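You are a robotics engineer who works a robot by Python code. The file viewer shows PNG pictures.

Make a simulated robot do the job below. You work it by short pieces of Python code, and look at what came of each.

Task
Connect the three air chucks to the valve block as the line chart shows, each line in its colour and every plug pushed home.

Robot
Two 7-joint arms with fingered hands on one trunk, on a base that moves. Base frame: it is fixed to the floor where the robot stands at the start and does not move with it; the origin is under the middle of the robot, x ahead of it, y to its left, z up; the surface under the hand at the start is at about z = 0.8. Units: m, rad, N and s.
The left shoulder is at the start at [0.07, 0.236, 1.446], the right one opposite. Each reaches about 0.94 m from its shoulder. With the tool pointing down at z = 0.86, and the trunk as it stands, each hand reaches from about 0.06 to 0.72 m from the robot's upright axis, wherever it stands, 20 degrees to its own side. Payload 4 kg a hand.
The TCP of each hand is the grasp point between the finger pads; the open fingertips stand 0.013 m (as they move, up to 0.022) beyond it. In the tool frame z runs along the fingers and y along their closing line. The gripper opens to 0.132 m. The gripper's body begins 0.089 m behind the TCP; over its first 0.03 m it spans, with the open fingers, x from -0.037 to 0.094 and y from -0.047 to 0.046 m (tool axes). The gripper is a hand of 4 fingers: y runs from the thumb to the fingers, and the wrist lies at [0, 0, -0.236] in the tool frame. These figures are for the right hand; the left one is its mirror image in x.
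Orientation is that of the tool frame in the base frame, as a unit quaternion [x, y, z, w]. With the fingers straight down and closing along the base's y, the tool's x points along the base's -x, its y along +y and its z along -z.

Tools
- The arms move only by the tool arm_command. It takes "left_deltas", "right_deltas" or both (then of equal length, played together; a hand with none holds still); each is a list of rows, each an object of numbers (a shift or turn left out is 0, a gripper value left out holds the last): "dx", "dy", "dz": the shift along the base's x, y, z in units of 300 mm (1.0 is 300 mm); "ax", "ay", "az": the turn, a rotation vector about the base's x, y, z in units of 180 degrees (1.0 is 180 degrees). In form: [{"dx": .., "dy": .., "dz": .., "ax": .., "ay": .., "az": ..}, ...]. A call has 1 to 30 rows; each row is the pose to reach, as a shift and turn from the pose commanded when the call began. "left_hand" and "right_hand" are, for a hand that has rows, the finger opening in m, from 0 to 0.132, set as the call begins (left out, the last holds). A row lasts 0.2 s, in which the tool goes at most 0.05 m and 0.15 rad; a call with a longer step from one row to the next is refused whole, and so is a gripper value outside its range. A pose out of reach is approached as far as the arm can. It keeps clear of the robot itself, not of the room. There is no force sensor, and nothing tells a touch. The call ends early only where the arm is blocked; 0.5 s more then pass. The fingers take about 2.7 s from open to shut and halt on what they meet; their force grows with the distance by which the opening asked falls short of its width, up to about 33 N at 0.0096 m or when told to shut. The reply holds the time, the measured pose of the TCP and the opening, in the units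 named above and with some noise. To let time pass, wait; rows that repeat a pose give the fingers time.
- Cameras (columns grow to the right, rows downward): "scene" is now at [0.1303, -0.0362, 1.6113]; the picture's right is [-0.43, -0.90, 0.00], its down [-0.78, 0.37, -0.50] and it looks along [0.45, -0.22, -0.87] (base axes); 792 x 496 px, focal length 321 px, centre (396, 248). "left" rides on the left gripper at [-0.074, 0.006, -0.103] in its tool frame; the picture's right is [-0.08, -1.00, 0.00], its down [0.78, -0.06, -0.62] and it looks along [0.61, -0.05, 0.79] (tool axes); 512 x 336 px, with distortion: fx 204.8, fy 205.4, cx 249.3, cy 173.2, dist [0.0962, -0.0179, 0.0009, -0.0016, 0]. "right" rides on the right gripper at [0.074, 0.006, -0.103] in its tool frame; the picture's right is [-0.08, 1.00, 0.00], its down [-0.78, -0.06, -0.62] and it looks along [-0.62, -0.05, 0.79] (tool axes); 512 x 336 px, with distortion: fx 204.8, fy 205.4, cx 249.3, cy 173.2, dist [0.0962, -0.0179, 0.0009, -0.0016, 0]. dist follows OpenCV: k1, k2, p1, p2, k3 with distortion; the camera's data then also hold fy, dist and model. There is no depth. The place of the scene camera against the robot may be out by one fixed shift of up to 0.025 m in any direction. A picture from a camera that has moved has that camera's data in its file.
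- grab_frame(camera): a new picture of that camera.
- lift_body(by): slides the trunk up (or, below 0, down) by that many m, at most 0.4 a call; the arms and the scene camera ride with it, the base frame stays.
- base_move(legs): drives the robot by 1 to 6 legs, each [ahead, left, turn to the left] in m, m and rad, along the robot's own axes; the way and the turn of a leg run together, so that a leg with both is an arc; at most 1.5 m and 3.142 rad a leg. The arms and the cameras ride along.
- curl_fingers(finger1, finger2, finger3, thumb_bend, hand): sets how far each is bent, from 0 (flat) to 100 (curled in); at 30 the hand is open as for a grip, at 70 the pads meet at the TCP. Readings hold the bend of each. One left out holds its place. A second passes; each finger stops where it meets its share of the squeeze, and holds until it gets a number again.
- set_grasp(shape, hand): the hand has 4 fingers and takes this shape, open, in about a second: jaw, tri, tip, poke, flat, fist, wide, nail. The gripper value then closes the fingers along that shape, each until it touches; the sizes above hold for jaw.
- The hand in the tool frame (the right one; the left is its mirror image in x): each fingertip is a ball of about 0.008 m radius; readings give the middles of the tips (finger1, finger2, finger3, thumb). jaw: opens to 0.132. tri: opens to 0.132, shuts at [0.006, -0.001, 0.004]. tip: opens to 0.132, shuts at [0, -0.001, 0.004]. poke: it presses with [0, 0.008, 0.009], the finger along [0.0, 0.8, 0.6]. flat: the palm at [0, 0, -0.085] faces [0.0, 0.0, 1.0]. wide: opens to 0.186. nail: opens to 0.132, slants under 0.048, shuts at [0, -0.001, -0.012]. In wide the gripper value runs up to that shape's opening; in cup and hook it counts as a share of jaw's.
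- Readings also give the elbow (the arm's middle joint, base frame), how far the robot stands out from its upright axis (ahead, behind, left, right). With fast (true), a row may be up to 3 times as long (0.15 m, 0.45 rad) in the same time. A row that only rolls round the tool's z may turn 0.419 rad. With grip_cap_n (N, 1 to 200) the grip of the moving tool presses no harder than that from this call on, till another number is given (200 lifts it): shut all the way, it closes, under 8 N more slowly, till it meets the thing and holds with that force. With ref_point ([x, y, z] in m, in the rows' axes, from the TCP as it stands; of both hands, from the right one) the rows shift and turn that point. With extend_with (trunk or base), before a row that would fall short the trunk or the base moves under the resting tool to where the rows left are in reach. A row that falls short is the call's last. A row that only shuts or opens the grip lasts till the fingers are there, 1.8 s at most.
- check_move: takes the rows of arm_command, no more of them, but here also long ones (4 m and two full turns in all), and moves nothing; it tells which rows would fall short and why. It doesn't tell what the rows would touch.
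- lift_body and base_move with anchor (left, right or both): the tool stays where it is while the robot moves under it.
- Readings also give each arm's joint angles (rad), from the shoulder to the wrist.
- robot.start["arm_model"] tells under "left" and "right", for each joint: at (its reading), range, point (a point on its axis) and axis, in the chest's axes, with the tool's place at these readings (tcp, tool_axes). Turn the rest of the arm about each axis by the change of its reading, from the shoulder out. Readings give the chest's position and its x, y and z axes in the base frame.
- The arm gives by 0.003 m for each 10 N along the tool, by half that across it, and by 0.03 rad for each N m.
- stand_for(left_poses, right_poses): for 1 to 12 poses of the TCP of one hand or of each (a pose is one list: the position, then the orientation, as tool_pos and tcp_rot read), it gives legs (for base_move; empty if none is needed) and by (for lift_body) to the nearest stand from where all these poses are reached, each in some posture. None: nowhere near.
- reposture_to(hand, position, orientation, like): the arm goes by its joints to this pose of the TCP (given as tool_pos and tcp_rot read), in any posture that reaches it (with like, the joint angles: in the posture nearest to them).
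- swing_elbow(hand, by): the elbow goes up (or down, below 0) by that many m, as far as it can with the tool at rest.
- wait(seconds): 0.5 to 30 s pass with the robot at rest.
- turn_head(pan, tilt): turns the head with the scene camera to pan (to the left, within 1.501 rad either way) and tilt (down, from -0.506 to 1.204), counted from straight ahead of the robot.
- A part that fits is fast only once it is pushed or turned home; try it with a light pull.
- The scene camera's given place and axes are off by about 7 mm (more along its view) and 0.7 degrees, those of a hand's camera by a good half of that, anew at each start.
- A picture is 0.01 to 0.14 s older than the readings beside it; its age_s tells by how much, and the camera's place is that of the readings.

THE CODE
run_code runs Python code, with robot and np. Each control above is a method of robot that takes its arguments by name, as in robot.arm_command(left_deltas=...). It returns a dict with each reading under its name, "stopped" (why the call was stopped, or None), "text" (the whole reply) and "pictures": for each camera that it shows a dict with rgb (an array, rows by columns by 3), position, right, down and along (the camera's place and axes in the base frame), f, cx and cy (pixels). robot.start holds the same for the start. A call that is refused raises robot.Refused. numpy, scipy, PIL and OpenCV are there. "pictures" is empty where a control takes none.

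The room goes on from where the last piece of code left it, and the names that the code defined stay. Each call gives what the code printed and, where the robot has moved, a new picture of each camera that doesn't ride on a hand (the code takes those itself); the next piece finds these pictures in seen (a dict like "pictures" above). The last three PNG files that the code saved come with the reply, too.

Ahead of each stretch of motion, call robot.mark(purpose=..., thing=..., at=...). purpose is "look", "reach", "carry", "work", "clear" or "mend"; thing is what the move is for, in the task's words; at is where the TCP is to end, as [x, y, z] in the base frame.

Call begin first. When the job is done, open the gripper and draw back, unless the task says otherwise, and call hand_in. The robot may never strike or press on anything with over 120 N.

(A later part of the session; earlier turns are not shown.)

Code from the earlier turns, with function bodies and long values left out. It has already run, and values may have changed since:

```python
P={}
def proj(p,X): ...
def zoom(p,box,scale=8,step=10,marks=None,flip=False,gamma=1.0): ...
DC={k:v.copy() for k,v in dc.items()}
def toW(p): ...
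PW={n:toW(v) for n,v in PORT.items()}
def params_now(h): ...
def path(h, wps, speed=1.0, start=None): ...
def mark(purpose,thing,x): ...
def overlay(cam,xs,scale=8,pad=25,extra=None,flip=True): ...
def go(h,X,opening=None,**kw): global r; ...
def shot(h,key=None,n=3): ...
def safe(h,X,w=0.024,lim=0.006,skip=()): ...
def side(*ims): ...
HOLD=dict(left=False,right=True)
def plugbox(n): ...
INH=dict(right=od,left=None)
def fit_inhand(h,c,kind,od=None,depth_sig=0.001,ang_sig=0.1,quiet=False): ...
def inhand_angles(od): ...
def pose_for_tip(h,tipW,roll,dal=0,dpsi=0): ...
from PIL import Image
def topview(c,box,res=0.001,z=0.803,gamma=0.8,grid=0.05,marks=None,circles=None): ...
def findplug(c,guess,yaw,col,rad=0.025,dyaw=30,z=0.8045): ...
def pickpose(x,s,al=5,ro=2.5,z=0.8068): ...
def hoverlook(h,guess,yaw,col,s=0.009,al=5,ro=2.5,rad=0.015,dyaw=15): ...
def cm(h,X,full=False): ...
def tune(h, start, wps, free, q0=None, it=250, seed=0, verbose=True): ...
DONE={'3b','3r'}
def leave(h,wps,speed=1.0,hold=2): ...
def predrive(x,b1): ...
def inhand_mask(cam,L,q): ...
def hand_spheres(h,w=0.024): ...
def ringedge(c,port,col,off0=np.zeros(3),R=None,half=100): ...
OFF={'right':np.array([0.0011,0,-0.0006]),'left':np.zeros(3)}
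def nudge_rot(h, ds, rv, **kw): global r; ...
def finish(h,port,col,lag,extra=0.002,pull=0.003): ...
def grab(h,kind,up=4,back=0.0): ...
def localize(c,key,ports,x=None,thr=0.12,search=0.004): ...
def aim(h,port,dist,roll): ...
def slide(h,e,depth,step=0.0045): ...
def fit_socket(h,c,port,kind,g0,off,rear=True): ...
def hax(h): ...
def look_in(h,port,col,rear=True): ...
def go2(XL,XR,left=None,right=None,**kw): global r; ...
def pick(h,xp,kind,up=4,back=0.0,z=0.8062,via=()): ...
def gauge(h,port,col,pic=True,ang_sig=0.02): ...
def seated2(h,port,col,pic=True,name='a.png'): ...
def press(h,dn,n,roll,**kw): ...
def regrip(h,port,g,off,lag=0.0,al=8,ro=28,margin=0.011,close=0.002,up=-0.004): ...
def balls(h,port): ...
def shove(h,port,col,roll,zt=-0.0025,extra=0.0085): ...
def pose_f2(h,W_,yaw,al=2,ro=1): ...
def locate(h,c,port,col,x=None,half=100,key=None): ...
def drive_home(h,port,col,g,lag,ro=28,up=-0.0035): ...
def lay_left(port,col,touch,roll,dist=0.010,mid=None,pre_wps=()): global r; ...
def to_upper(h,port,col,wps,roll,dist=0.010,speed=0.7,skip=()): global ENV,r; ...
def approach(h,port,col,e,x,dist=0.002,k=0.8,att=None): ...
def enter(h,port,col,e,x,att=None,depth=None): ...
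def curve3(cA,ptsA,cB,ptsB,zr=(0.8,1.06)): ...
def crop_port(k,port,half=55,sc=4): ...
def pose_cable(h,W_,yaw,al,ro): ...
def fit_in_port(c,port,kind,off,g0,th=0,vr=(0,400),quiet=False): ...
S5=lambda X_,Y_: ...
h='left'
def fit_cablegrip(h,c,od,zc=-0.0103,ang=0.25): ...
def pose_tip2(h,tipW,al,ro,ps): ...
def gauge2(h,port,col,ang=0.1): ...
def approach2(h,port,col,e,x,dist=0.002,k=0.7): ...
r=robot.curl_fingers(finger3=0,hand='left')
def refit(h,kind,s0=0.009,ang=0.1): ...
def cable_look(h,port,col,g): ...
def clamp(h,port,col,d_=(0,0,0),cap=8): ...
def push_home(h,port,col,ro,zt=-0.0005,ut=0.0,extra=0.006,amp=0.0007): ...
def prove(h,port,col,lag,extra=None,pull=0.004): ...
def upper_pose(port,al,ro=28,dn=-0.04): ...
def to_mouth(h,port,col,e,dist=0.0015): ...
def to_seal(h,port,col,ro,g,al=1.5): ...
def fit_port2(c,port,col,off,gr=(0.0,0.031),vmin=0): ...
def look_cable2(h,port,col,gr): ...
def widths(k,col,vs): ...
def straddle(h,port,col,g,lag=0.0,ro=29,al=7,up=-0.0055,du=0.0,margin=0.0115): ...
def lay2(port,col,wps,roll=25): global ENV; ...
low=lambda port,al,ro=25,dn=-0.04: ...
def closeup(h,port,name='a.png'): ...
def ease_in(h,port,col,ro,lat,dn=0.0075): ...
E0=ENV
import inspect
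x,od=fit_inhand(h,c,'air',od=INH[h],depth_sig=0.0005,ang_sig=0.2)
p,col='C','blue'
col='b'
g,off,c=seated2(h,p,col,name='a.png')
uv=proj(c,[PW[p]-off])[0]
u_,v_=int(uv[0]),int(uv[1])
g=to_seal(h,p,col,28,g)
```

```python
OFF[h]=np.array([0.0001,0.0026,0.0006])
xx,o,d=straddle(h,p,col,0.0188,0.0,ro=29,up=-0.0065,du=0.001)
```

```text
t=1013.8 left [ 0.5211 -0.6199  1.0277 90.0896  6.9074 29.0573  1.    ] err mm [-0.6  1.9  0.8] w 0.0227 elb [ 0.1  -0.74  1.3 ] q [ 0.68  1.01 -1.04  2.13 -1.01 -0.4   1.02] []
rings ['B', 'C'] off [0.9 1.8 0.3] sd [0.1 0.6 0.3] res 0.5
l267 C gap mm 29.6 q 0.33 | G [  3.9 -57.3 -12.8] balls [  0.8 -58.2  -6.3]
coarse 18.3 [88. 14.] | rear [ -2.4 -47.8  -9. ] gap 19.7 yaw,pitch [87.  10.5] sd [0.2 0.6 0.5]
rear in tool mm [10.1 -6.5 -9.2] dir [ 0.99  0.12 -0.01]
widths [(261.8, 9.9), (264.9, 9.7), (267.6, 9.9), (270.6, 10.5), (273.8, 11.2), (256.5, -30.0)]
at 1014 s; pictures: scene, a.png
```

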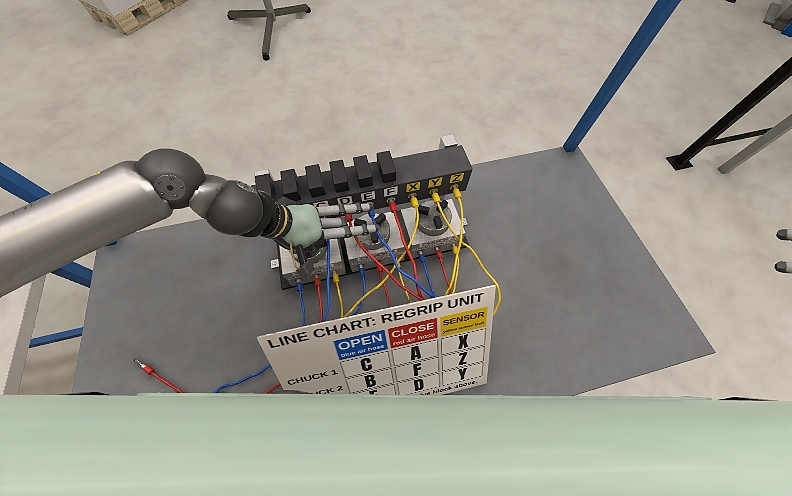

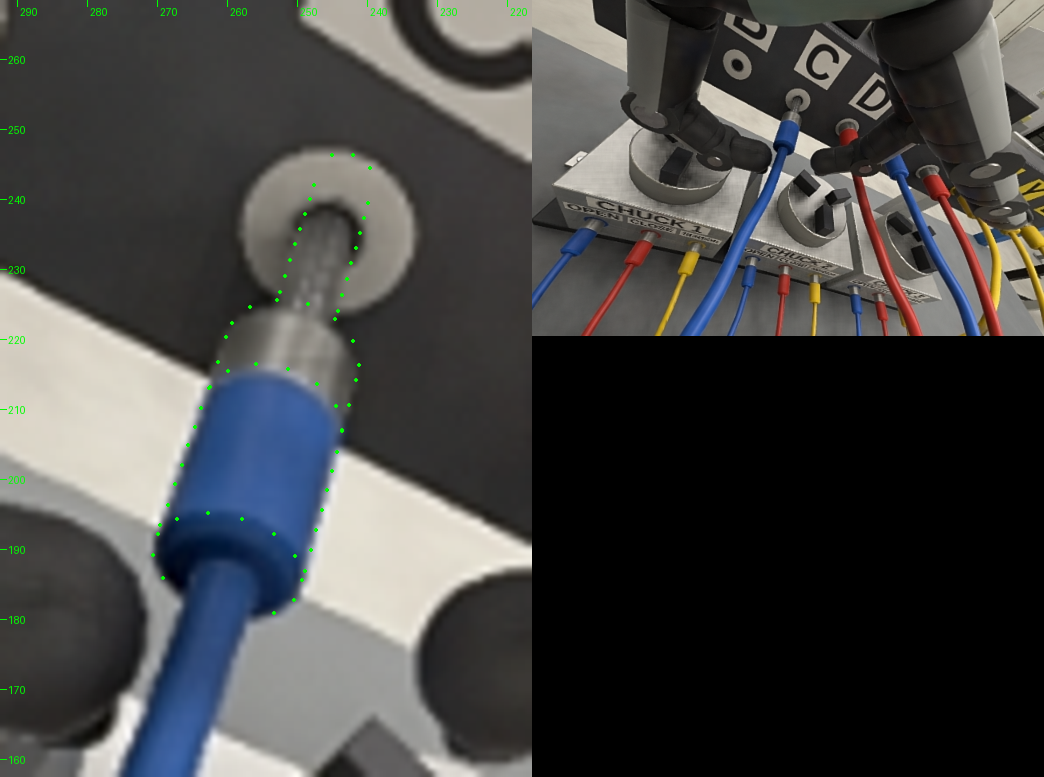

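```python
ey,ez=hax(h); print(ey,ez,d)
sep,g=clamp(h,p,col,-0.0046*ey+np.array([0,-0.0003,0]))
```

```text
[ 0.8741 -0.      0.4857] [-0.4874 -0.      0.8732] [ 0.993   0.1173 -0.014 ]
t=1014.9 left [ 0.5189 -0.6223  1.0255 90.0107  6.8491 29.0819  1.    ] asked [-4.  -0.3 -2.2] moved [-2.1 -2.4 -2.3] w 0.0028 None []
tips [ 0.0004  0.0082 -0.0096] [ 0.     -0.0128 -0.0113] sep 21.0
rings ['B', 'C'] off [-0.9  2.6  0.6] sd [0.1 0.6 0.3] res 0.5
l268 C gap mm 31.0 q 0.3 | G [  0.  -58.9 -14.8] balls [ -3.2 -59.8  -8.2]
at 1016 s; pictures: scene, a.png
```

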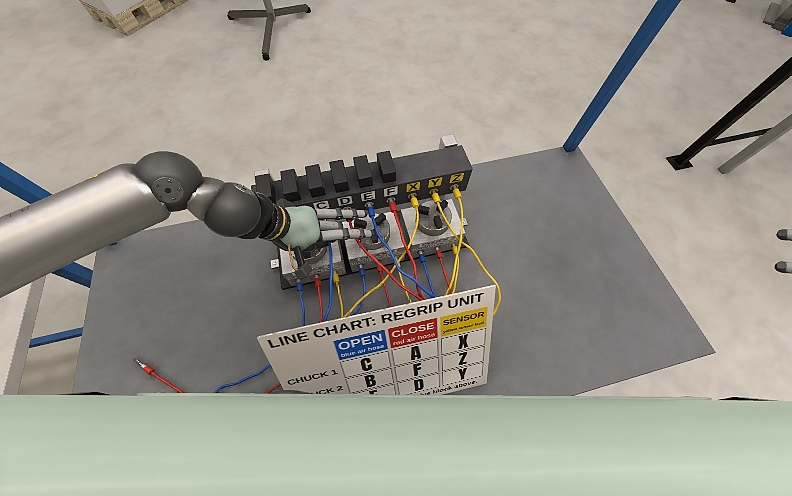

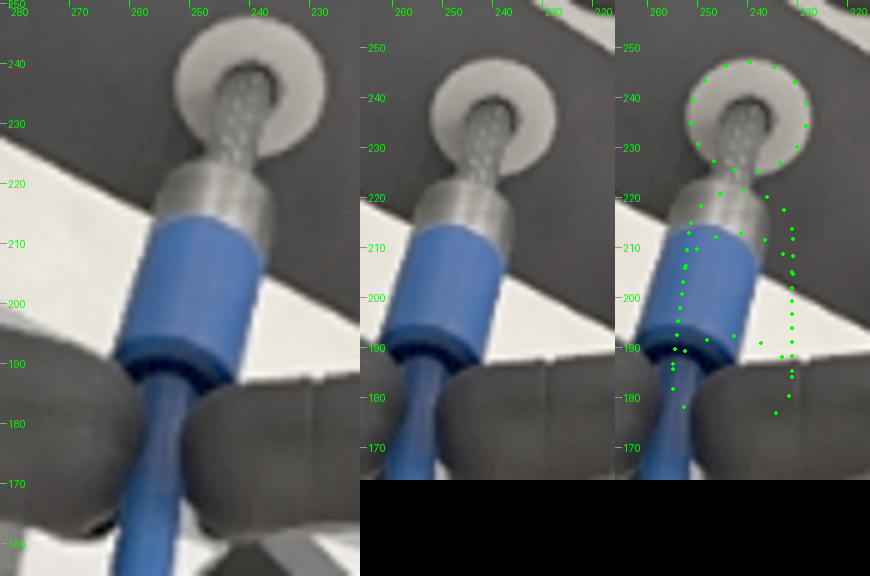

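```python
g,lag=push_home(h,p,col,29,zt=0.0003,extra=0.007)
```

```text
t=1018.8 left [ 0.5218 -0.597   1.0338 90.0884  6.6351 29.066   1.    ] asked [ 3.2 31.   8.5] moved [ 2.9 25.3  8.3] w 0.0004 None []
rings ['B', 'C'] off [-0.5  1.9  0.5] sd [0.1 0.5 0.3] res 0.3
l269 C gap mm 0.8 q 0.77 | G [  3.3 -34.4  -6.5] balls [  0.2 -35.2   0. ]
lag 5.7 [[-0.0229, 0.077, 0.0041], [0.0002, 0.0067, -0.0103], [0.0227, 0.0778, 0.003], [0.0001, -0.0113, -0.0122]] bar:f3 4, plugD:f2 11, plugD:f2 11, solenoids:f3 15, plugE:f3 18
at 1019 s; pictures: scene, a.png
```

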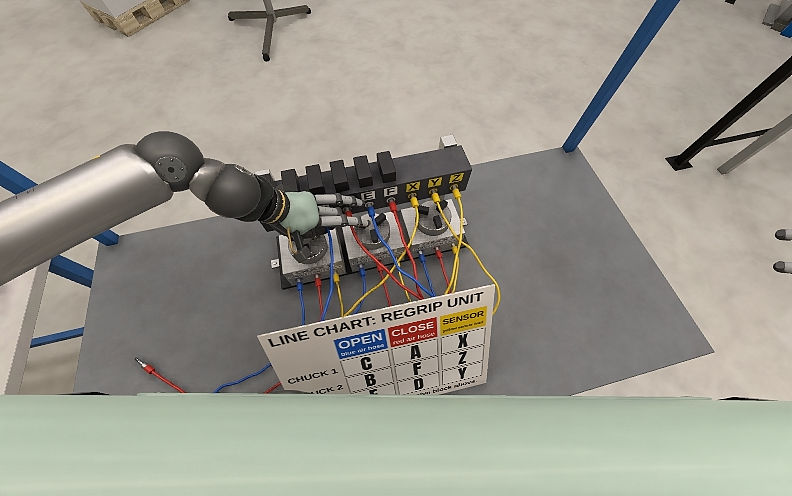

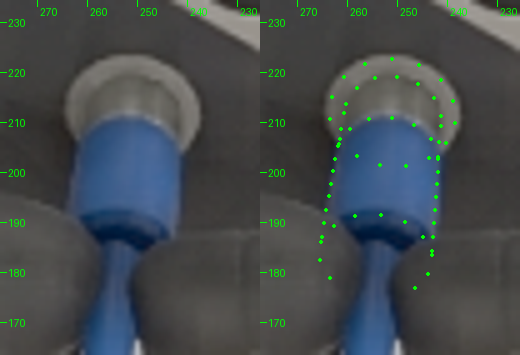

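```python
g=prove(h,p,col,lag); print(g,sorted(DONE))
c=robot.grab_frame(camera='scene')['pictures']['scene']
```

```text
t=1020.5 left [ 0.5204 -0.5996  1.0346 90.2     6.8135 29.2124  1.    ] asked [ 0.  -9.7  0. ] moved [-1.4 -2.6  0.8] w 0.0002 None []
rings ['B', 'C'] off [0.4 2.2 0.2] sd [0.1 0.5 0.3] res 0.2
l270 C gap mm 1.0 q 0.76 | G [  2.8 -36.6  -6. ] balls [ -0.4 -37.5   0.5]
[[-0.0229, 0.0794, 0.0031], [0.0002, 0.0067, -0.0103], [0.0229, 0.0805, 0.0033], [-0.0004, -0.0115, -0.0114]]
0.0010000000000000018 ['1b', '1r', '1y', '2b', '2r', '2y', '3b', '3r', '3y', 'C', 'D', 'E', 'F', 'X', 'Y', 'Z']
at 1021 s; pictures: scene, a.png
```

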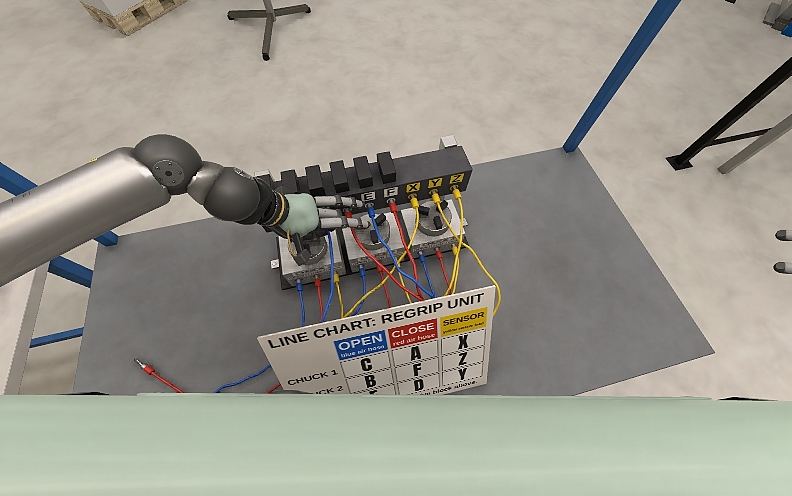

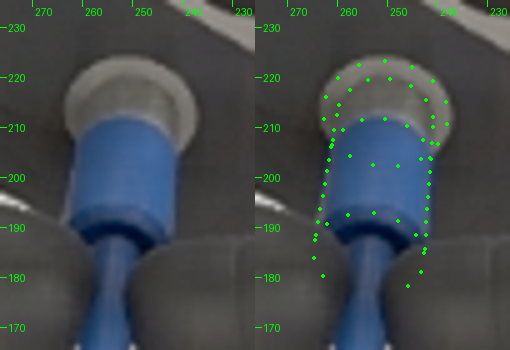

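```python
PB=[plugbox(n) for n in DONE]; ENV=E0+PB
xg=np.r_[0.075,-0.862,0.8045,np.radians(203),0]
hv=pickpose(xg,0.0105,6); hv[2]=0.848; print(hv)
wps=[[0.45,-0.64,1.10,96,6,22,0],[0.30,-0.68,1.08,120,6,12,0],[0.17,-0.76,1.02,155,6,5,0],[0.09,-0.84,0.92,190,6,3,0],list(hv)]
a=params_now(h); ro=np.radians(a[5]); w1=a.copy(); w1[:3]+=np.array([-np.sin(ro),0,np.cos(ro)])*0.035+[0,-0.006,0]
W_=tune(h,w1,wps,[[5,3,5],[15,8,10],[15,10,10],[8,6,6],[0,0,0]],it=200)
X=leave(h,W_[:3]); print(cm(h,X), safe(h,X,0.024,lim=0.003))
X2=leave(h,W_); print(cm(h,X2), safe(h,X2,0.024,lim=0.003))
```

```text
[  0.0653  -0.8661   0.848  203.       6.       2.5      0.    ]
cost 0.1 its 199
[[96, 5, 23], [112, -2, 9], [153, -2, 2], [189, 6, 4], [203, 6, 2]]
CM: every row is in reach
rows 15 ikerr 0.0002 q [ 0.54  1.88 -1.35  2.34 -0.75 -0.26  1.72] elb [-0.   -0.9   1.52] | plugC:thumb@0 5, bar:f3@0 8, plugD:f2@0 11, solenoids:f3@0 19
True True
CM: every row is in reach
rows 22 ikerr 0.0 q [ 0.37  1.58 -1.86  1.91 -0.13 -0.44  2.28] elb [ 0.   -0.86  1.42] | plugC:thumb@0 5, bar:f3@0 8, plugD:f2@0 11, solenoids:f3@0 19
True True
at 1021 s; pictures: scene
```

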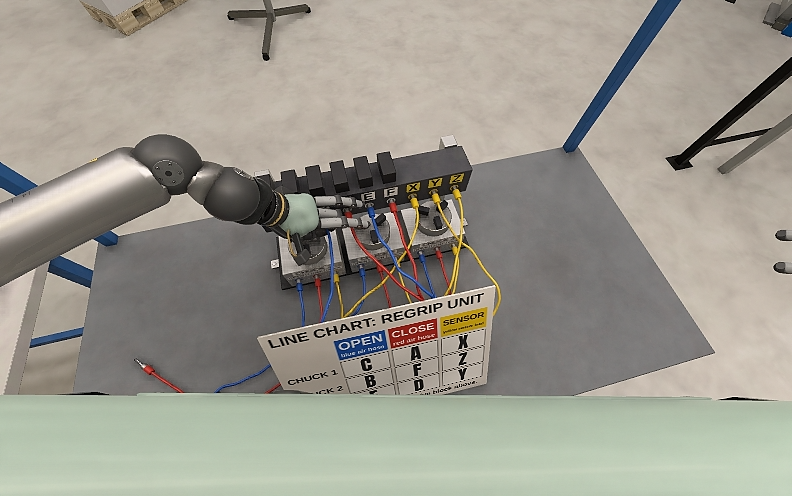

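```python
ks=list(P.keys()); print(ks[-45:])
print([(k,np.round(toW(P[k]['position']),2).tolist()) for k in ks[-30:]])
```

```text
['l235', 's_right2', 'l_d0', 'l236', 'l237', 'l238', 'l239', 'l240', 'l241', 'l242', 'l243', 's_left', 's_hang', 'l_hang', 'l244', 'l245', 'l246', 'l247', 'l248', 'l249', 'l250', 'l251', 's_left2', 'l252', 'l253', 'l254', 'l_cu', 'l255', 'l256', 'l257', 'l258', 'l259', 'l260', 'l261', 's_left3', 'lC0', 'l262', 'l263', 'l264', 'l265', 'l266', 'l267', 'l268', 'l269', 'l270']
[('l245', [0.42, -0.73, 0.94]), ('l246', [0.42, -0.72, 0.94]), ('l247', [0.42, -0.72, 0.93]), ('l248', [0.42, -0.76, 0.91]), ('l249', [0.42, -0.76, 0.92]), ('l250', [0.42, -0.73, 0.92]), ('l251', [0.42, -0.74, 0.92]), ('s_left2', [0.54, -1.05, 1.61]), ('l252', [0.37, -0.75, 0.94]), ('l253', [0.37, -0.73, 0.94]), ('l254', [0.37, -0.73, 0.94]), ('l_cu', [0.38, -0.73, 0.94]), ('l255', [0.38, -0.72, 0.94]), ('l256', [0.37, -0.73, 0.93]), ('l257', [0.38, -0.75, 0.92]), ('l258', [0.38, -0.76, 0.91]), ('l259', [0.38, -0.76, 0.91]), ('l260', [0.38, -0.73, 0.92]), ('l261', [0.38, -0.74, 0.92]), ('s_left3', [0.58, -0.95, 1.61]), ('lC0', [0.49, -0.72, 1.14]), ('l262', [0.48, -0.7, 1.12]), ('l263', [0.48, -0.69, 1.12]), ('l264', [0.48, -0.68, 1.12]), ('l265', [0.48, -0.68, 1.12]), ('l266', [0.48, -0.68, 1.12]), ('l267', [0.49, -0.7, 1.1]), ('l268', [0.48, -0.71, 1.1]), ('l269', [0.49, -0.68, 1.11]), ('l270', [0.49, -0.68, 1.11])]
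at 1021 s; pictures: none, as the robot has not moved
```

```python
def big(k,box,s=3):
    return Image.fromarray(P[k]['rgb']).crop(box).resize(((box[2]-box[0])*s,(box[3]-box[1])*s),Image.LANCZOS)
big('s_left2',(0,200,520,430),3).save('a.png'); big('s_left3',(0,200,520,430),3).save('b.png')
```

```text
at 1021 s; pictures: a.png, b.png
```

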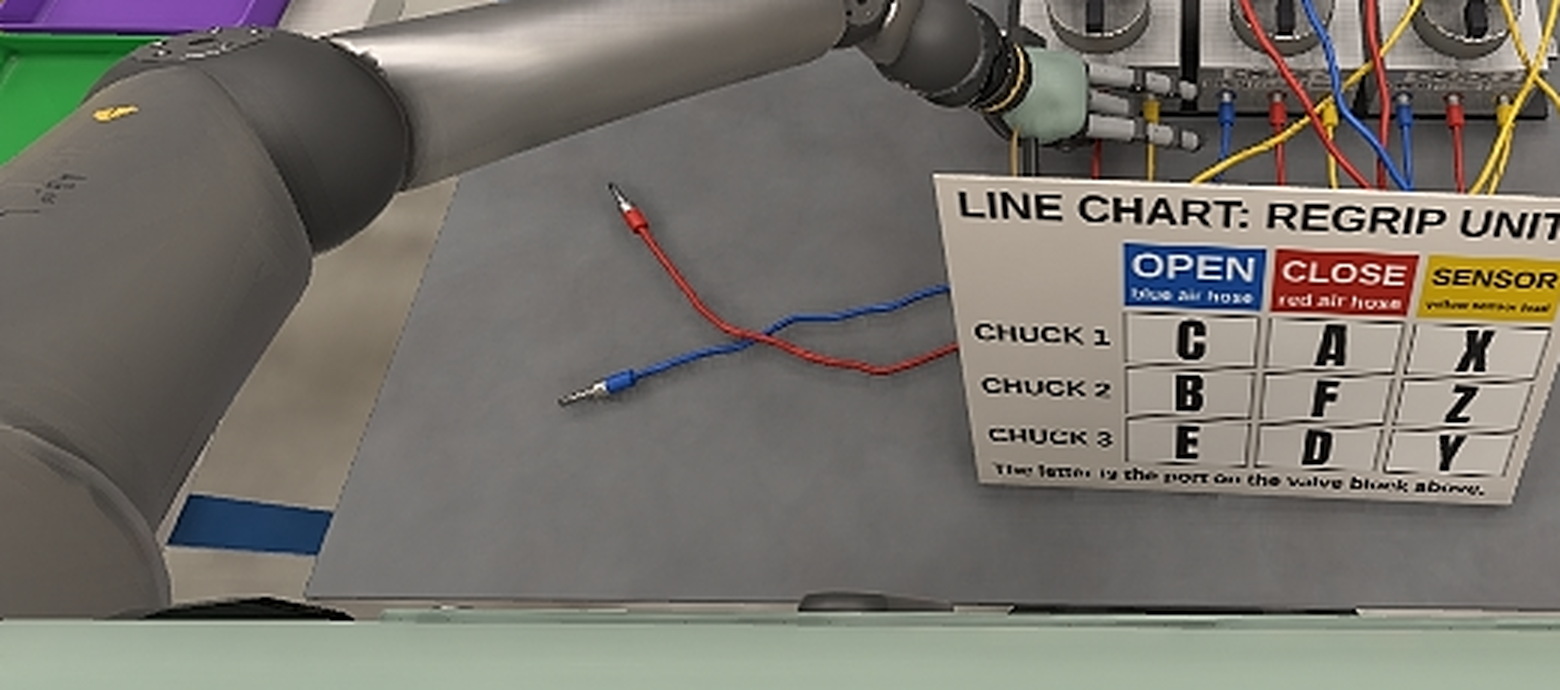

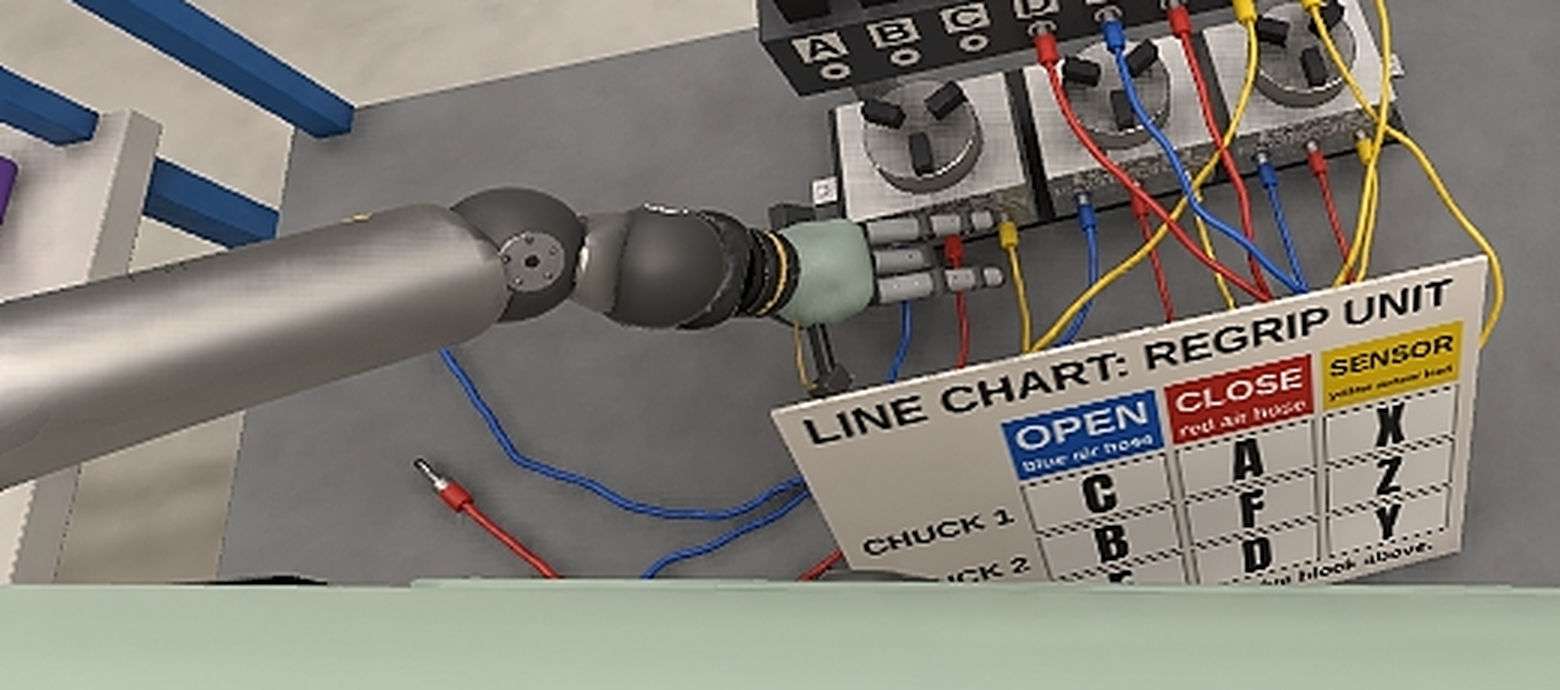

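```python
cr=shot('right'); cl=shot('left'); print(np.round(cr['position'],2),np.round(cr['along'],2),params_now('right'))
side(Image.fromarray(cr['rgb']).rotate(180).resize((768,504),Image.LANCZOS),Image.fromarray(cl['rgb']).rotate(180).resize((768,504),Image.LANCZOS)).save('a.png')
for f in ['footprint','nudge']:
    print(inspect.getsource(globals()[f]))
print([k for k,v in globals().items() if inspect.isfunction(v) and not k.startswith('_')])
```

```text
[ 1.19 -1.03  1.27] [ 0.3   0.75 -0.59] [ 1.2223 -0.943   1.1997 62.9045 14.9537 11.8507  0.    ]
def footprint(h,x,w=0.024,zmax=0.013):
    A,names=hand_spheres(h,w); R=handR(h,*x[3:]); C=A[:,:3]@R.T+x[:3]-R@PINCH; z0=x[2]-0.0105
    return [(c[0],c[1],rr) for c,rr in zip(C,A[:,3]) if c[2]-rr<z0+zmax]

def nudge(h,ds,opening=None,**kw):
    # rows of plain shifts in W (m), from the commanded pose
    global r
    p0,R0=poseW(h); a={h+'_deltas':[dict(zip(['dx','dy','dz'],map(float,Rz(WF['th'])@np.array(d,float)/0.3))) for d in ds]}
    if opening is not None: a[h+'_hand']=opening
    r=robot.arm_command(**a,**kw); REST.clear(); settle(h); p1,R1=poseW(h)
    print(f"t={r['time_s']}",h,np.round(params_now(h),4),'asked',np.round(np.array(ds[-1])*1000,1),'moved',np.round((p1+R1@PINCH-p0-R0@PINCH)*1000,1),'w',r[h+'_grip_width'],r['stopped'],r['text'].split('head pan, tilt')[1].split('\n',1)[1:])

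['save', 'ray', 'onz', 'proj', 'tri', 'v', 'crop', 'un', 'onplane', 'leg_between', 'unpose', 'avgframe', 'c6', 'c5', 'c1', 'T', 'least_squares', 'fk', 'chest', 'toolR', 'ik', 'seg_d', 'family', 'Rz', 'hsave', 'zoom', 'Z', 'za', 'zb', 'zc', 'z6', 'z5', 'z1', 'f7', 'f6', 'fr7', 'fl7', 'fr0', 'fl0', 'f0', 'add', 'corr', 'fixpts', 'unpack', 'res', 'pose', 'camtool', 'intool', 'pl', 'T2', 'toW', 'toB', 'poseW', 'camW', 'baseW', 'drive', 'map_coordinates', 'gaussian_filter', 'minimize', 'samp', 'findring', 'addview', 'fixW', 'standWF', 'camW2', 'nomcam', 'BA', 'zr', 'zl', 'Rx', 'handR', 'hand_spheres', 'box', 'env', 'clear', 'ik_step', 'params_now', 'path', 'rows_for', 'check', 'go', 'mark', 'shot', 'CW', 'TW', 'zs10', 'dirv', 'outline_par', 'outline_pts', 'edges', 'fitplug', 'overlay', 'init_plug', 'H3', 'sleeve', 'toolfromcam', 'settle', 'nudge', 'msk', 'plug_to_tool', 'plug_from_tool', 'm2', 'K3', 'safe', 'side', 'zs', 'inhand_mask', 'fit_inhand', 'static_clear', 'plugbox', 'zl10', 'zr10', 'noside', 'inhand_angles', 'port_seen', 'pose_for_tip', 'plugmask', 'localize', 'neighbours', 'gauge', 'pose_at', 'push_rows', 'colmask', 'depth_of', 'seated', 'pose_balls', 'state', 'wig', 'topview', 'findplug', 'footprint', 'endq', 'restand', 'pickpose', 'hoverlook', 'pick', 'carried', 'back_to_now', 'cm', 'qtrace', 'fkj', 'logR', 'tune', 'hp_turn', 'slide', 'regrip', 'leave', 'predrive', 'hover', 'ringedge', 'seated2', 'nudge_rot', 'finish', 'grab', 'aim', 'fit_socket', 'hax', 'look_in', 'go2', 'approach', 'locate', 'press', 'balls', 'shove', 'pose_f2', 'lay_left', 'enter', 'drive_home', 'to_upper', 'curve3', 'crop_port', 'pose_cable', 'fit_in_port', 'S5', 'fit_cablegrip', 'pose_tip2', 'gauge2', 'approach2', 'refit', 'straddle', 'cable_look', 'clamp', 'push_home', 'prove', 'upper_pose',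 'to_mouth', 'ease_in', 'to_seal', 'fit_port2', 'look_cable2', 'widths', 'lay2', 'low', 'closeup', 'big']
at 1021 s; pictures: a.png
```

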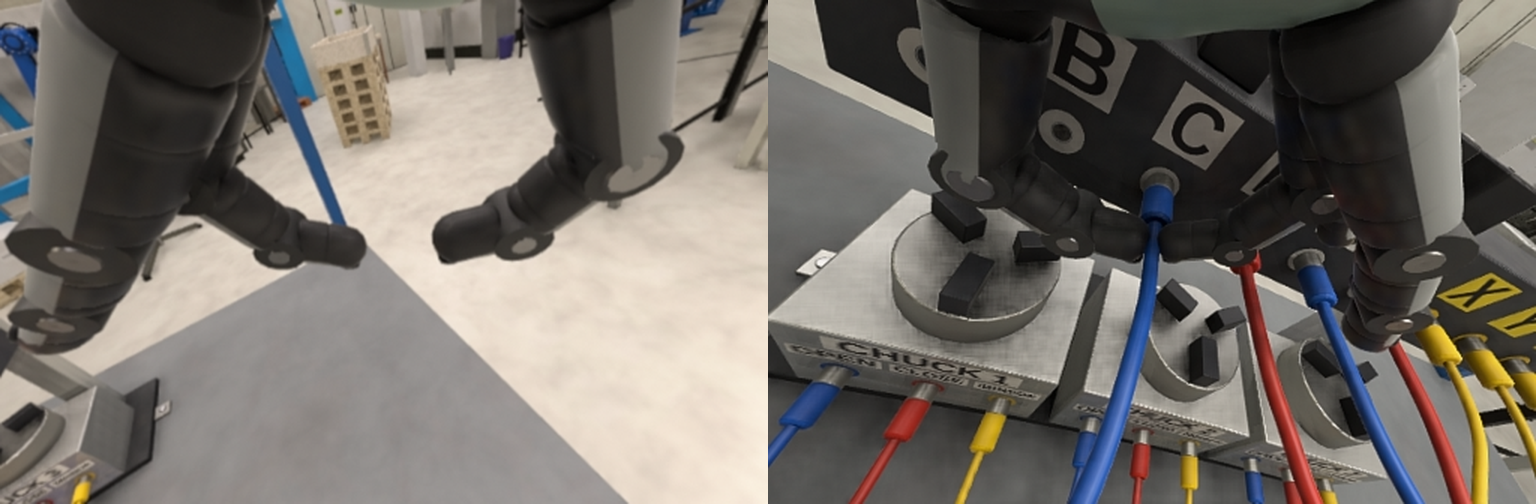

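```python
print(DC.keys())
cs=shot('scene') if 'scene' in DC else None
xr=findplug(cs,np.array([0.05,-0.73]),132,'r',0.03,20)
topview(cs,(-0.12,0.45,-0.95,-0.55),0.0007,marks=[xr]).save('a.png')
```

```text
dict_keys(['scene', 'right', 'left'])
plug [ 0.0467 -0.7371  0.8045] yaw 135.2 | coarse [ 0.0455 -0.736 ] 132 score 11.0 sd [0.51 0.4 ]
at 1021 s; pictures: a.png
```

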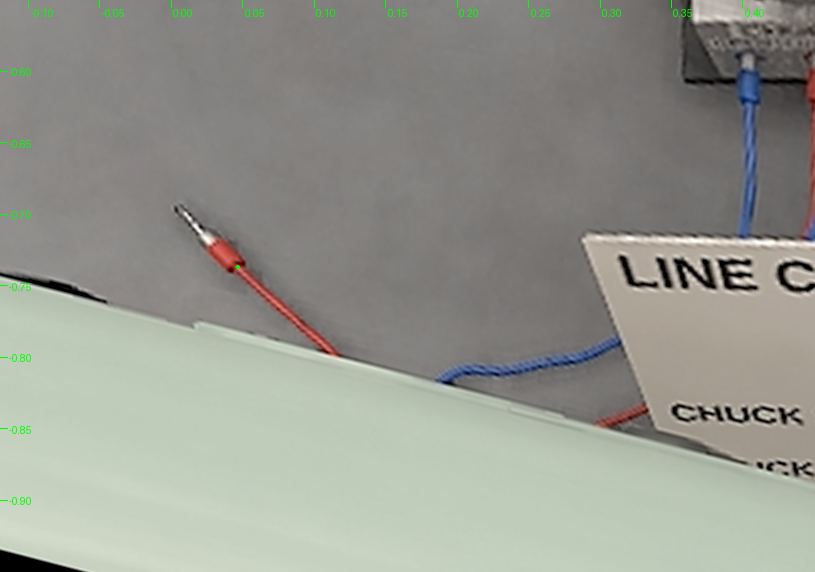

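```python
hv=pickpose(xr,0.0105,6); hv[2]=0.848
wps=[[0.45,-0.64,1.10,96,6,22,0],[0.28,-0.66,1.06,110,6,12,0],[0.10,-0.715,0.94,128,6,4,0],list(hv)]
W_=tune(h,w1,wps,[[5,3,5],[12,8,10],[8,6,6],[0,0,0]],it=120)
X=leave(h,W_)
if cm(h,X) and safe(h,X,0.024,lim=0.003):
    mark('reach',"chuck 1's red line, to lift it off the blue line it lies across",np.r_[hv[:2],0.806])
    go(h,X,opening=0.024,grip_cap_n=200)
    x,xp=hoverlook(h,xr[:2],135,'r',0.0105,6,2.5,0.015,15)
```

```text
cost 0.04 its 119
[[96, 6, 22], [109, 4, 12], [128, 6, 4], [135, 6, 2]]
CM: every row is in reach
rows 18 ikerr 0.0 q [ 0.33  1.55 -1.54  1.69 -0.28 -0.2   1.09] elb [ 0.   -0.85  1.41] | plugC:thumb@0 5, bar:f3@0 8, plugD:f2@0 11, solenoids:f3@0 19
t=1026.1 left [  0.0419  -0.7304   0.8479 134.8641   6.2442   2.2941   0.    ] err mm [ 2.6 -0.7 -0.1] w 0.0243 elb [ 0.   -0.85  1.42] q [ 0.35  1.55 -1.57  1.7  -0.28 -0.22  1.08] []
plug [ 0.0448 -0.739   0.8041] yaw 134.9 | coarse [ 0.0437 -0.7386] 130 score 12.8 sd [0.32 0.28]
pick [  0.0374  -0.7315   0.8068 134.9359   6.       2.5      0.    ] now [  0.0419  -0.7304   0.8479 134.8641   6.2442   2.2941   0.    ]
at 1026 s; pictures: scene, a.png
```

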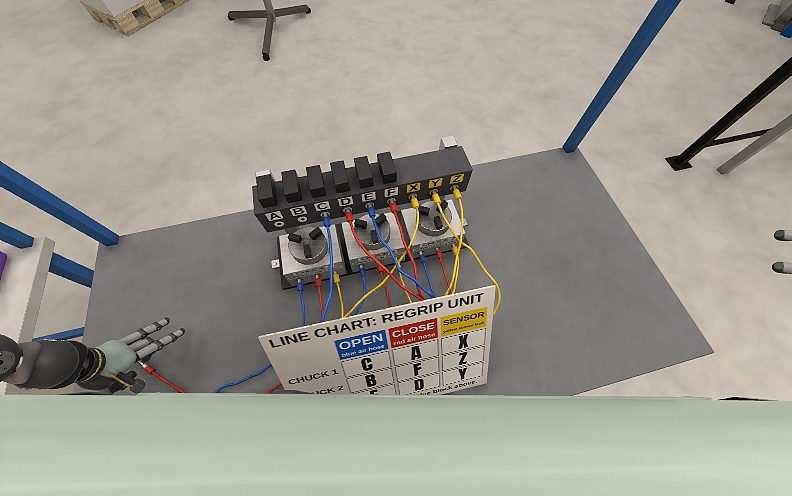

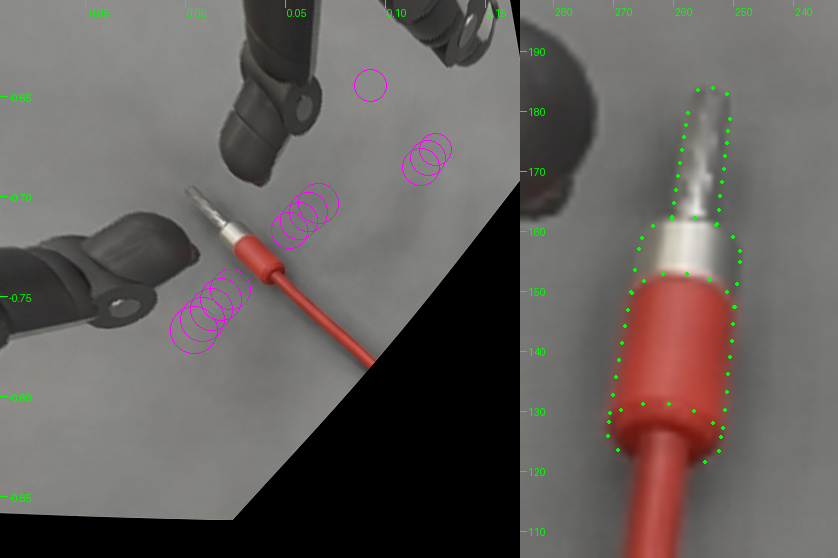

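```python
ok=pick(h,xp,'air',back=0.008); print(ok)
dn_=np.array([0.02,-0.943,0.8085,197,6,2.5,0])
X=path(h,[[0.035,-0.80,0.872,155,6,2.5,0],[0.025,-0.90,0.865,185,6,2.5,0],[0.02,-0.94,0.828,196,6,2.5,0],dn_],speed=0.7)
print(cm(h,X),safe(h,X,0.008,skip=('table','chartbase')))
```

```text
CM: every row is in reach
rows 3 ikerr 0.0001 q [ 0.33  1.43 -1.59  1.55 -0.23 -0.19  1.07] elb [ 0.01 -0.84  1.38] | bench2:thumb@2 204, plate:f1@0 234, tab:f1@0 239, blocks:f1@0 256
t=1027.2 left [  0.0348  -0.7315   0.8077 135.265    5.8879   2.2368   0.    ] err mm [-2.6 -0.   1.5] w 0.0243 elb [ 0.01 -0.84  1.38] q [ 0.32  1.44 -1.58  1.55 -0.23 -0.18  1.08] []
t=1028.3 left [  0.0351  -0.7319   0.8077 135.2189   5.9022   2.1526   0.    ] asked [0 0 0] moved [ 0.3 -0.4  0. ] w 0.0118 None []
t=1029.6 left [  0.0411  -0.7375   0.837  135.2304   5.9167   2.4215   0.    ] asked [ 5.7 -5.6 32. ] moved [ 6.  -5.5 29.3] w 0.0095 None []
in hand: s 0.0071 at [ 0.     -0.0026 -0.0038] alpha 3.4 psi 1.1 | yaw,pitch [136.5   2.5]
[[-0.0227, 0.0921, -0.003], [0.0, 0.0115, -0.0108], [0.0235, 0.091, -0.0031], [-0.0001, -0.0159, -0.013]] [11.0, 73.0, 12.0, 55.0]
True
CM: every row is in reach
rows 14 ikerr 0.0002 q [ 0.09  1.46 -1.88  1.72  0.2  -0.37  2.11] elb [ 0.   -0.87  1.38] | bench2:f3@13 183, chart:cam@6 239, plate:f1@0 248, tab:f1@0 256
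True True
at 1030 s; pictures: scene, a.png
```

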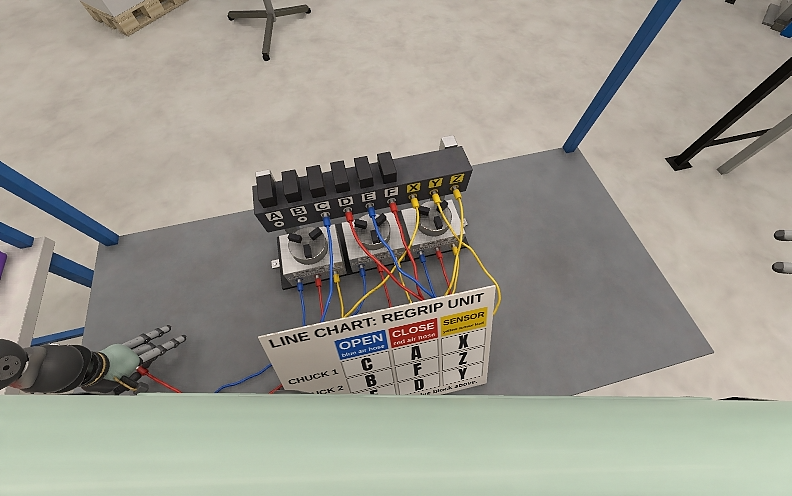

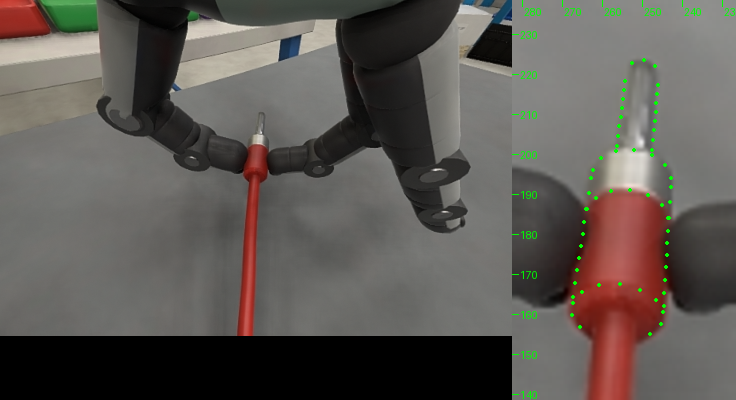

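```python
dn_=np.array([0.022,-0.948,0.8085,197,6,2.5,0])
X=path(h,[[0.045,-0.80,0.885,155,6,2.5,0],[0.035,-0.91,0.88,185,6,2.5,0],[0.023,-0.946,0.83,196,6,2.5,0],dn_],speed=0.7)
if cm(h,X):
    mark('carry',"chuck 1's red line, off the blue line and down beside it",dn_)
    go(h,X)
    c=shot(h,'l_lay'); side(Image.fromarray(c['rgb']).rotate(180),topview(c,(-0.12,0.15,-1.05,-0.78),0.0006)).save('a.png')
```

```text
CM: every row is in reach
t=1033.2 left [  0.0224  -0.949    0.8099 196.8983   5.9656   3.0006   0.    ] err mm [ 0.4 -1.   1.4] w 0.0095 elb [ 0.   -0.87  1.38] q [ 0.06  1.46 -1.87  1.73  0.24 -0.38  2.1 ] []
at 1033 s; pictures: scene, a.png
```

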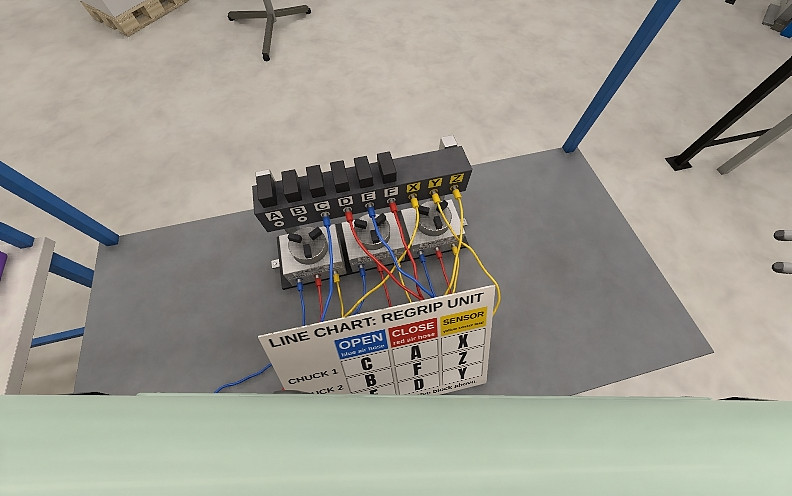

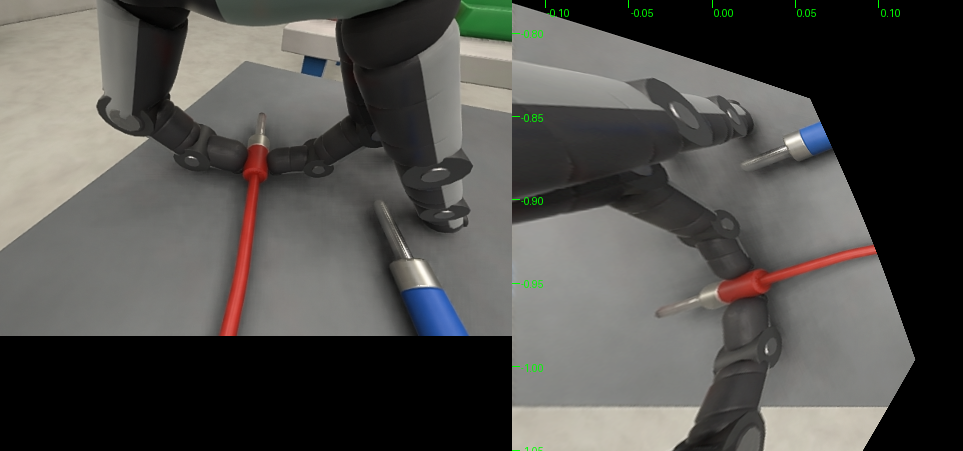

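```python
xg=np.r_[0.074,-0.859,0.8045,np.radians(202),0]; hv=pickpose(xg,0.0105,6); hv[2]=0.848
a=params_now(h); up_=a.copy(); up_[2]=0.838
X=np.vstack([[a]*2,path(h,[up_,[0.045,-0.91,0.856,200,6,2.5,0],hv],speed=0.7)])
HOLD[h]=False; INH[h]=None
if cm(h,X):
    mark('reach',"chuck 2's blue line, free plug",np.r_[hv[:2],0.806])
    go(h,X,opening=0.024,grip_cap_n=200)
    x,xp=hoverlook(h,xg[:2],202,'b',0.0105,6,2.5,0.015,15)
```

```text
CM: every row is in reach
t=1036.2 left [  0.0646  -0.8617   0.8482 202.1268   6.0498   2.1875   0.    ] err mm [0.3 1.2 0.2] w 0.0228 elb [-0.   -0.86  1.42] q [ 0.21  1.58 -1.68  1.91 -0.15 -0.43  2.27] []
plug [ 0.0764 -0.86    0.8042] yaw 202.2 | coarse [ 0.0755 -0.8605] 202 score 13.4 sd [0.38 0.24]
pick [  0.0666  -0.8639   0.8068 202.2069   6.       2.5      0.    ] now [  0.0646  -0.8617   0.8482 202.1268   6.0498   2.1875   0.    ]
at 1036 s; pictures: scene, a.png
```

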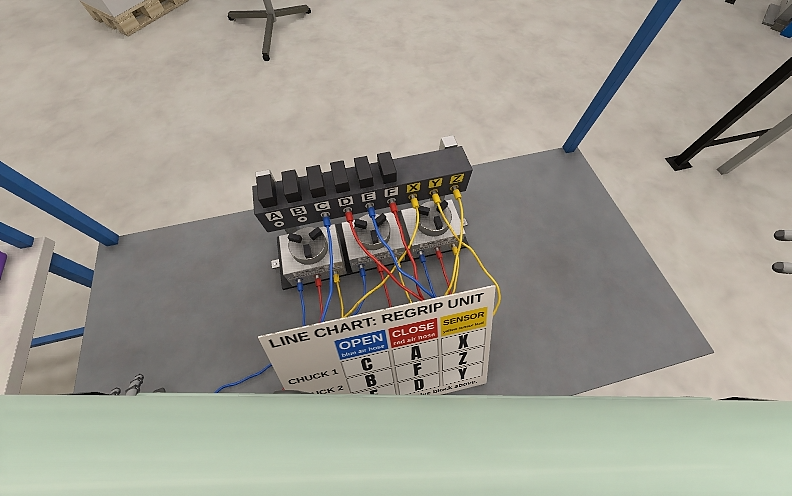

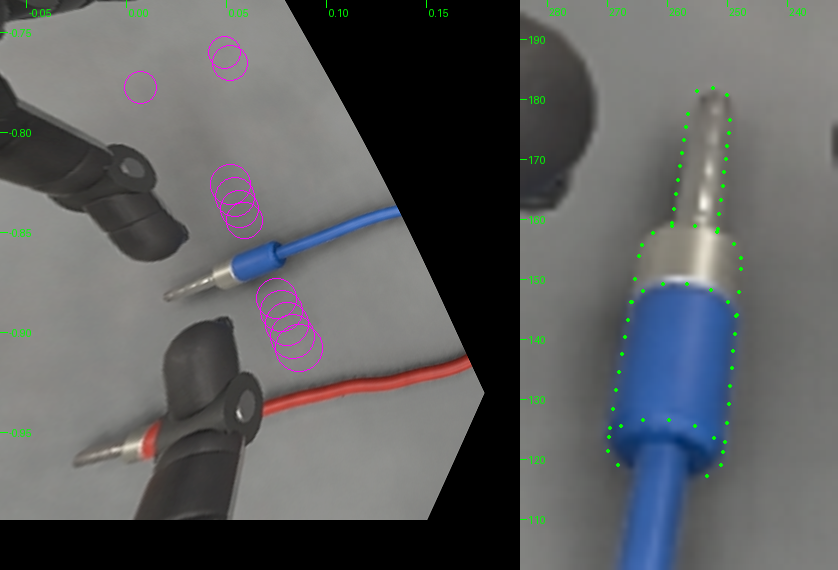

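```python
ok=pick(h,xp,'air',back=0.012); print(ok)
if ok:
    x,od=refit(h,'air',0.007)
    end=pose_for_tip(h,PW['B']+[0,-0.025,0.020],26,-2); print(np.round(end,3))
    wps=[[0.11,-0.82,0.89,180,6,4,0],[0.18,-0.73,0.97,140,6,10,0],[0.29,-0.67,1.05,108,5,18,0],[0.40,-0.65,1.075,94,3,23,0],list(end)]
    W_=tune(h,params_now(h),wps,[[8,3,5],[12,6,8],[8,4,6],[3,2,3],[0,0,0]],it=120)
    X=path(h,W_); print(cm(h,X), safe(h,X,0.012))
```

```text
CM: every row is in reach
rows 3 ikerr 0.0001 q [ 0.2   1.45 -1.69  1.78 -0.12 -0.43  2.28] elb [ 0.01 -0.86  1.38] | chart:cam@0 215, bench2:f3@0 217, gusset:cam@2 289, plate:cam@2 298
t=1037.3 left [  0.0643  -0.8635   0.8067 202.0601   6.0861   2.1547   0.    ] err mm [-2.4  0.4  0.5] w 0.0235 elb [ 0.01 -0.85  1.38] q [ 0.19  1.46 -1.69  1.78 -0.12 -0.42  2.27] []
t=1038.4 left [  0.0648  -0.8637   0.8063 202.0481   6.0309   2.0966   0.    ] asked [0 0 0] moved [ 0.5 -0.2 -0.4] w 0.0119 None []
t=1039.7 left [  0.0772  -0.8589   0.8364 202.1823   6.1068   2.2592   0.    ] asked [11.1  4.5 32. ] moved [12.5  4.8 30.1] w 0.0092 None []
in hand: s 0.0059 at [ 0.     -0.0027 -0.0039] alpha 2.1 psi -0.7 | yaw,pitch [-158.4    4. ]
[[-0.0236, 0.0889, -0.0021], [0.0, 0.0115, -0.0112], [0.0232, 0.0826, 0.0009], [0.0001, -0.0162, -0.0129]] [16.0, 73.0, 22.0, 90.0]
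True
in hand: s 0.0059 at [ 0.     -0.0027 -0.0039] alpha 2.1 psi -0.7 | yaw,pitch [-158.4    4. ]
in hand: s 0.0059 at [ 0.     -0.0027 -0.0039] alpha 2.1 psi -0.7 | yaw,pitch [-158.4    4. ]
in hand: s 0.0059 at [ 0.     -0.0027 -0.0039] alpha 2.1 psi -0.7 | yaw,pitch [-158.4    4. ]
[ 0.47  -0.638  1.061 90.     0.1   26.    -0.729]
cost 0.03 its 119
[[180, 6, 4], [140, 6, 10], [108, 5, 18], [94, 3, 23], [90, 0, 26]]
CM: every row is in reach
rows 18 ikerr 0.0 q [ 0.75  1.1  -1.    2.17 -1.18 -0.2   1.12] elb [ 0.08 -0.75  1.33] | bar:plug@17 25, table:plug@0 36, plugC:plug@17 40, plugD:f3@17 46
True True
at 1040 s; pictures: scene, a.png
```

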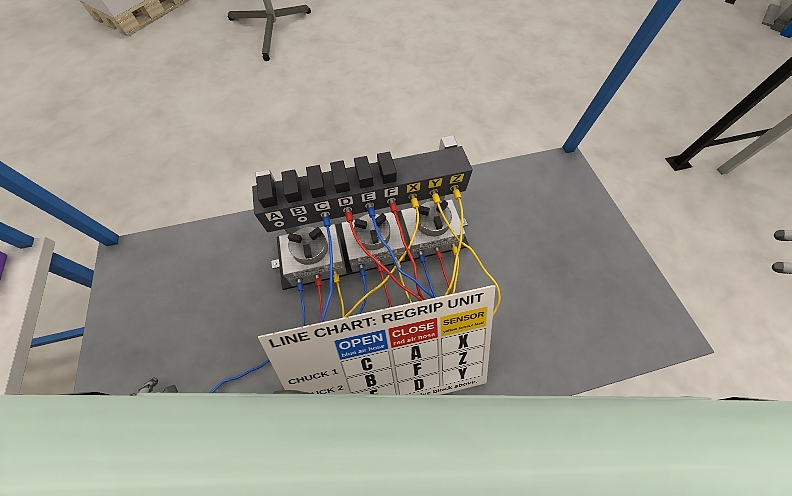

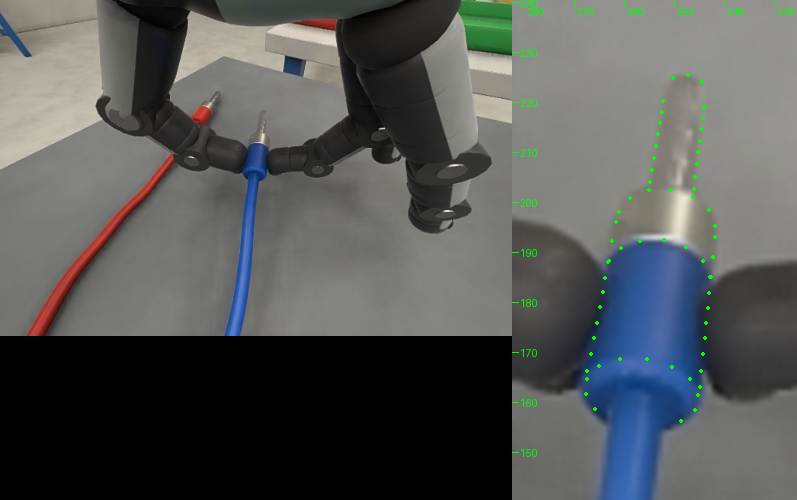

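```python
p,col='B','b'
mark('carry',"chuck 2's blue line plug to valve port B",pose_for_tip(h,PW[p],28))
go(h,X,opening=0.0,grip_cap_n=15)
c=shot(h,'lB0'); x,od=fit_inhand(h,c,'air',od=INH[h],depth_sig=0.0005,ang_sig=0.2); print(od,inhand_angles(od))
side(Image.fromarray(c['rgb']).rotate(180),overlay(c,[x],5,15)).save('a.png')
```

```text
t=1044.2 left [ 0.469  -0.6393  1.062  90.2885 -0.1    26.0046 -0.729 ] err mm [-1.5 -1.   0.9] w 0.0071 elb [ 0.07 -0.75  1.34] q [ 0.82  1.15 -1.07  2.2  -1.14 -0.18  1.14] []
in hand: s 0.008 at [ 0.     -0.0027 -0.0036] alpha 0.9 psi 1.0 | yaw,pitch [91.4 -1.7]
(array([-0.008 , -0.0026, -0.0038]), array([ 0.9997, -0.0176,  0.016 ])) (np.float64(0.9179905821836873), np.float64(1.005764131716845))
at 1044 s; pictures: scene, a.png
```

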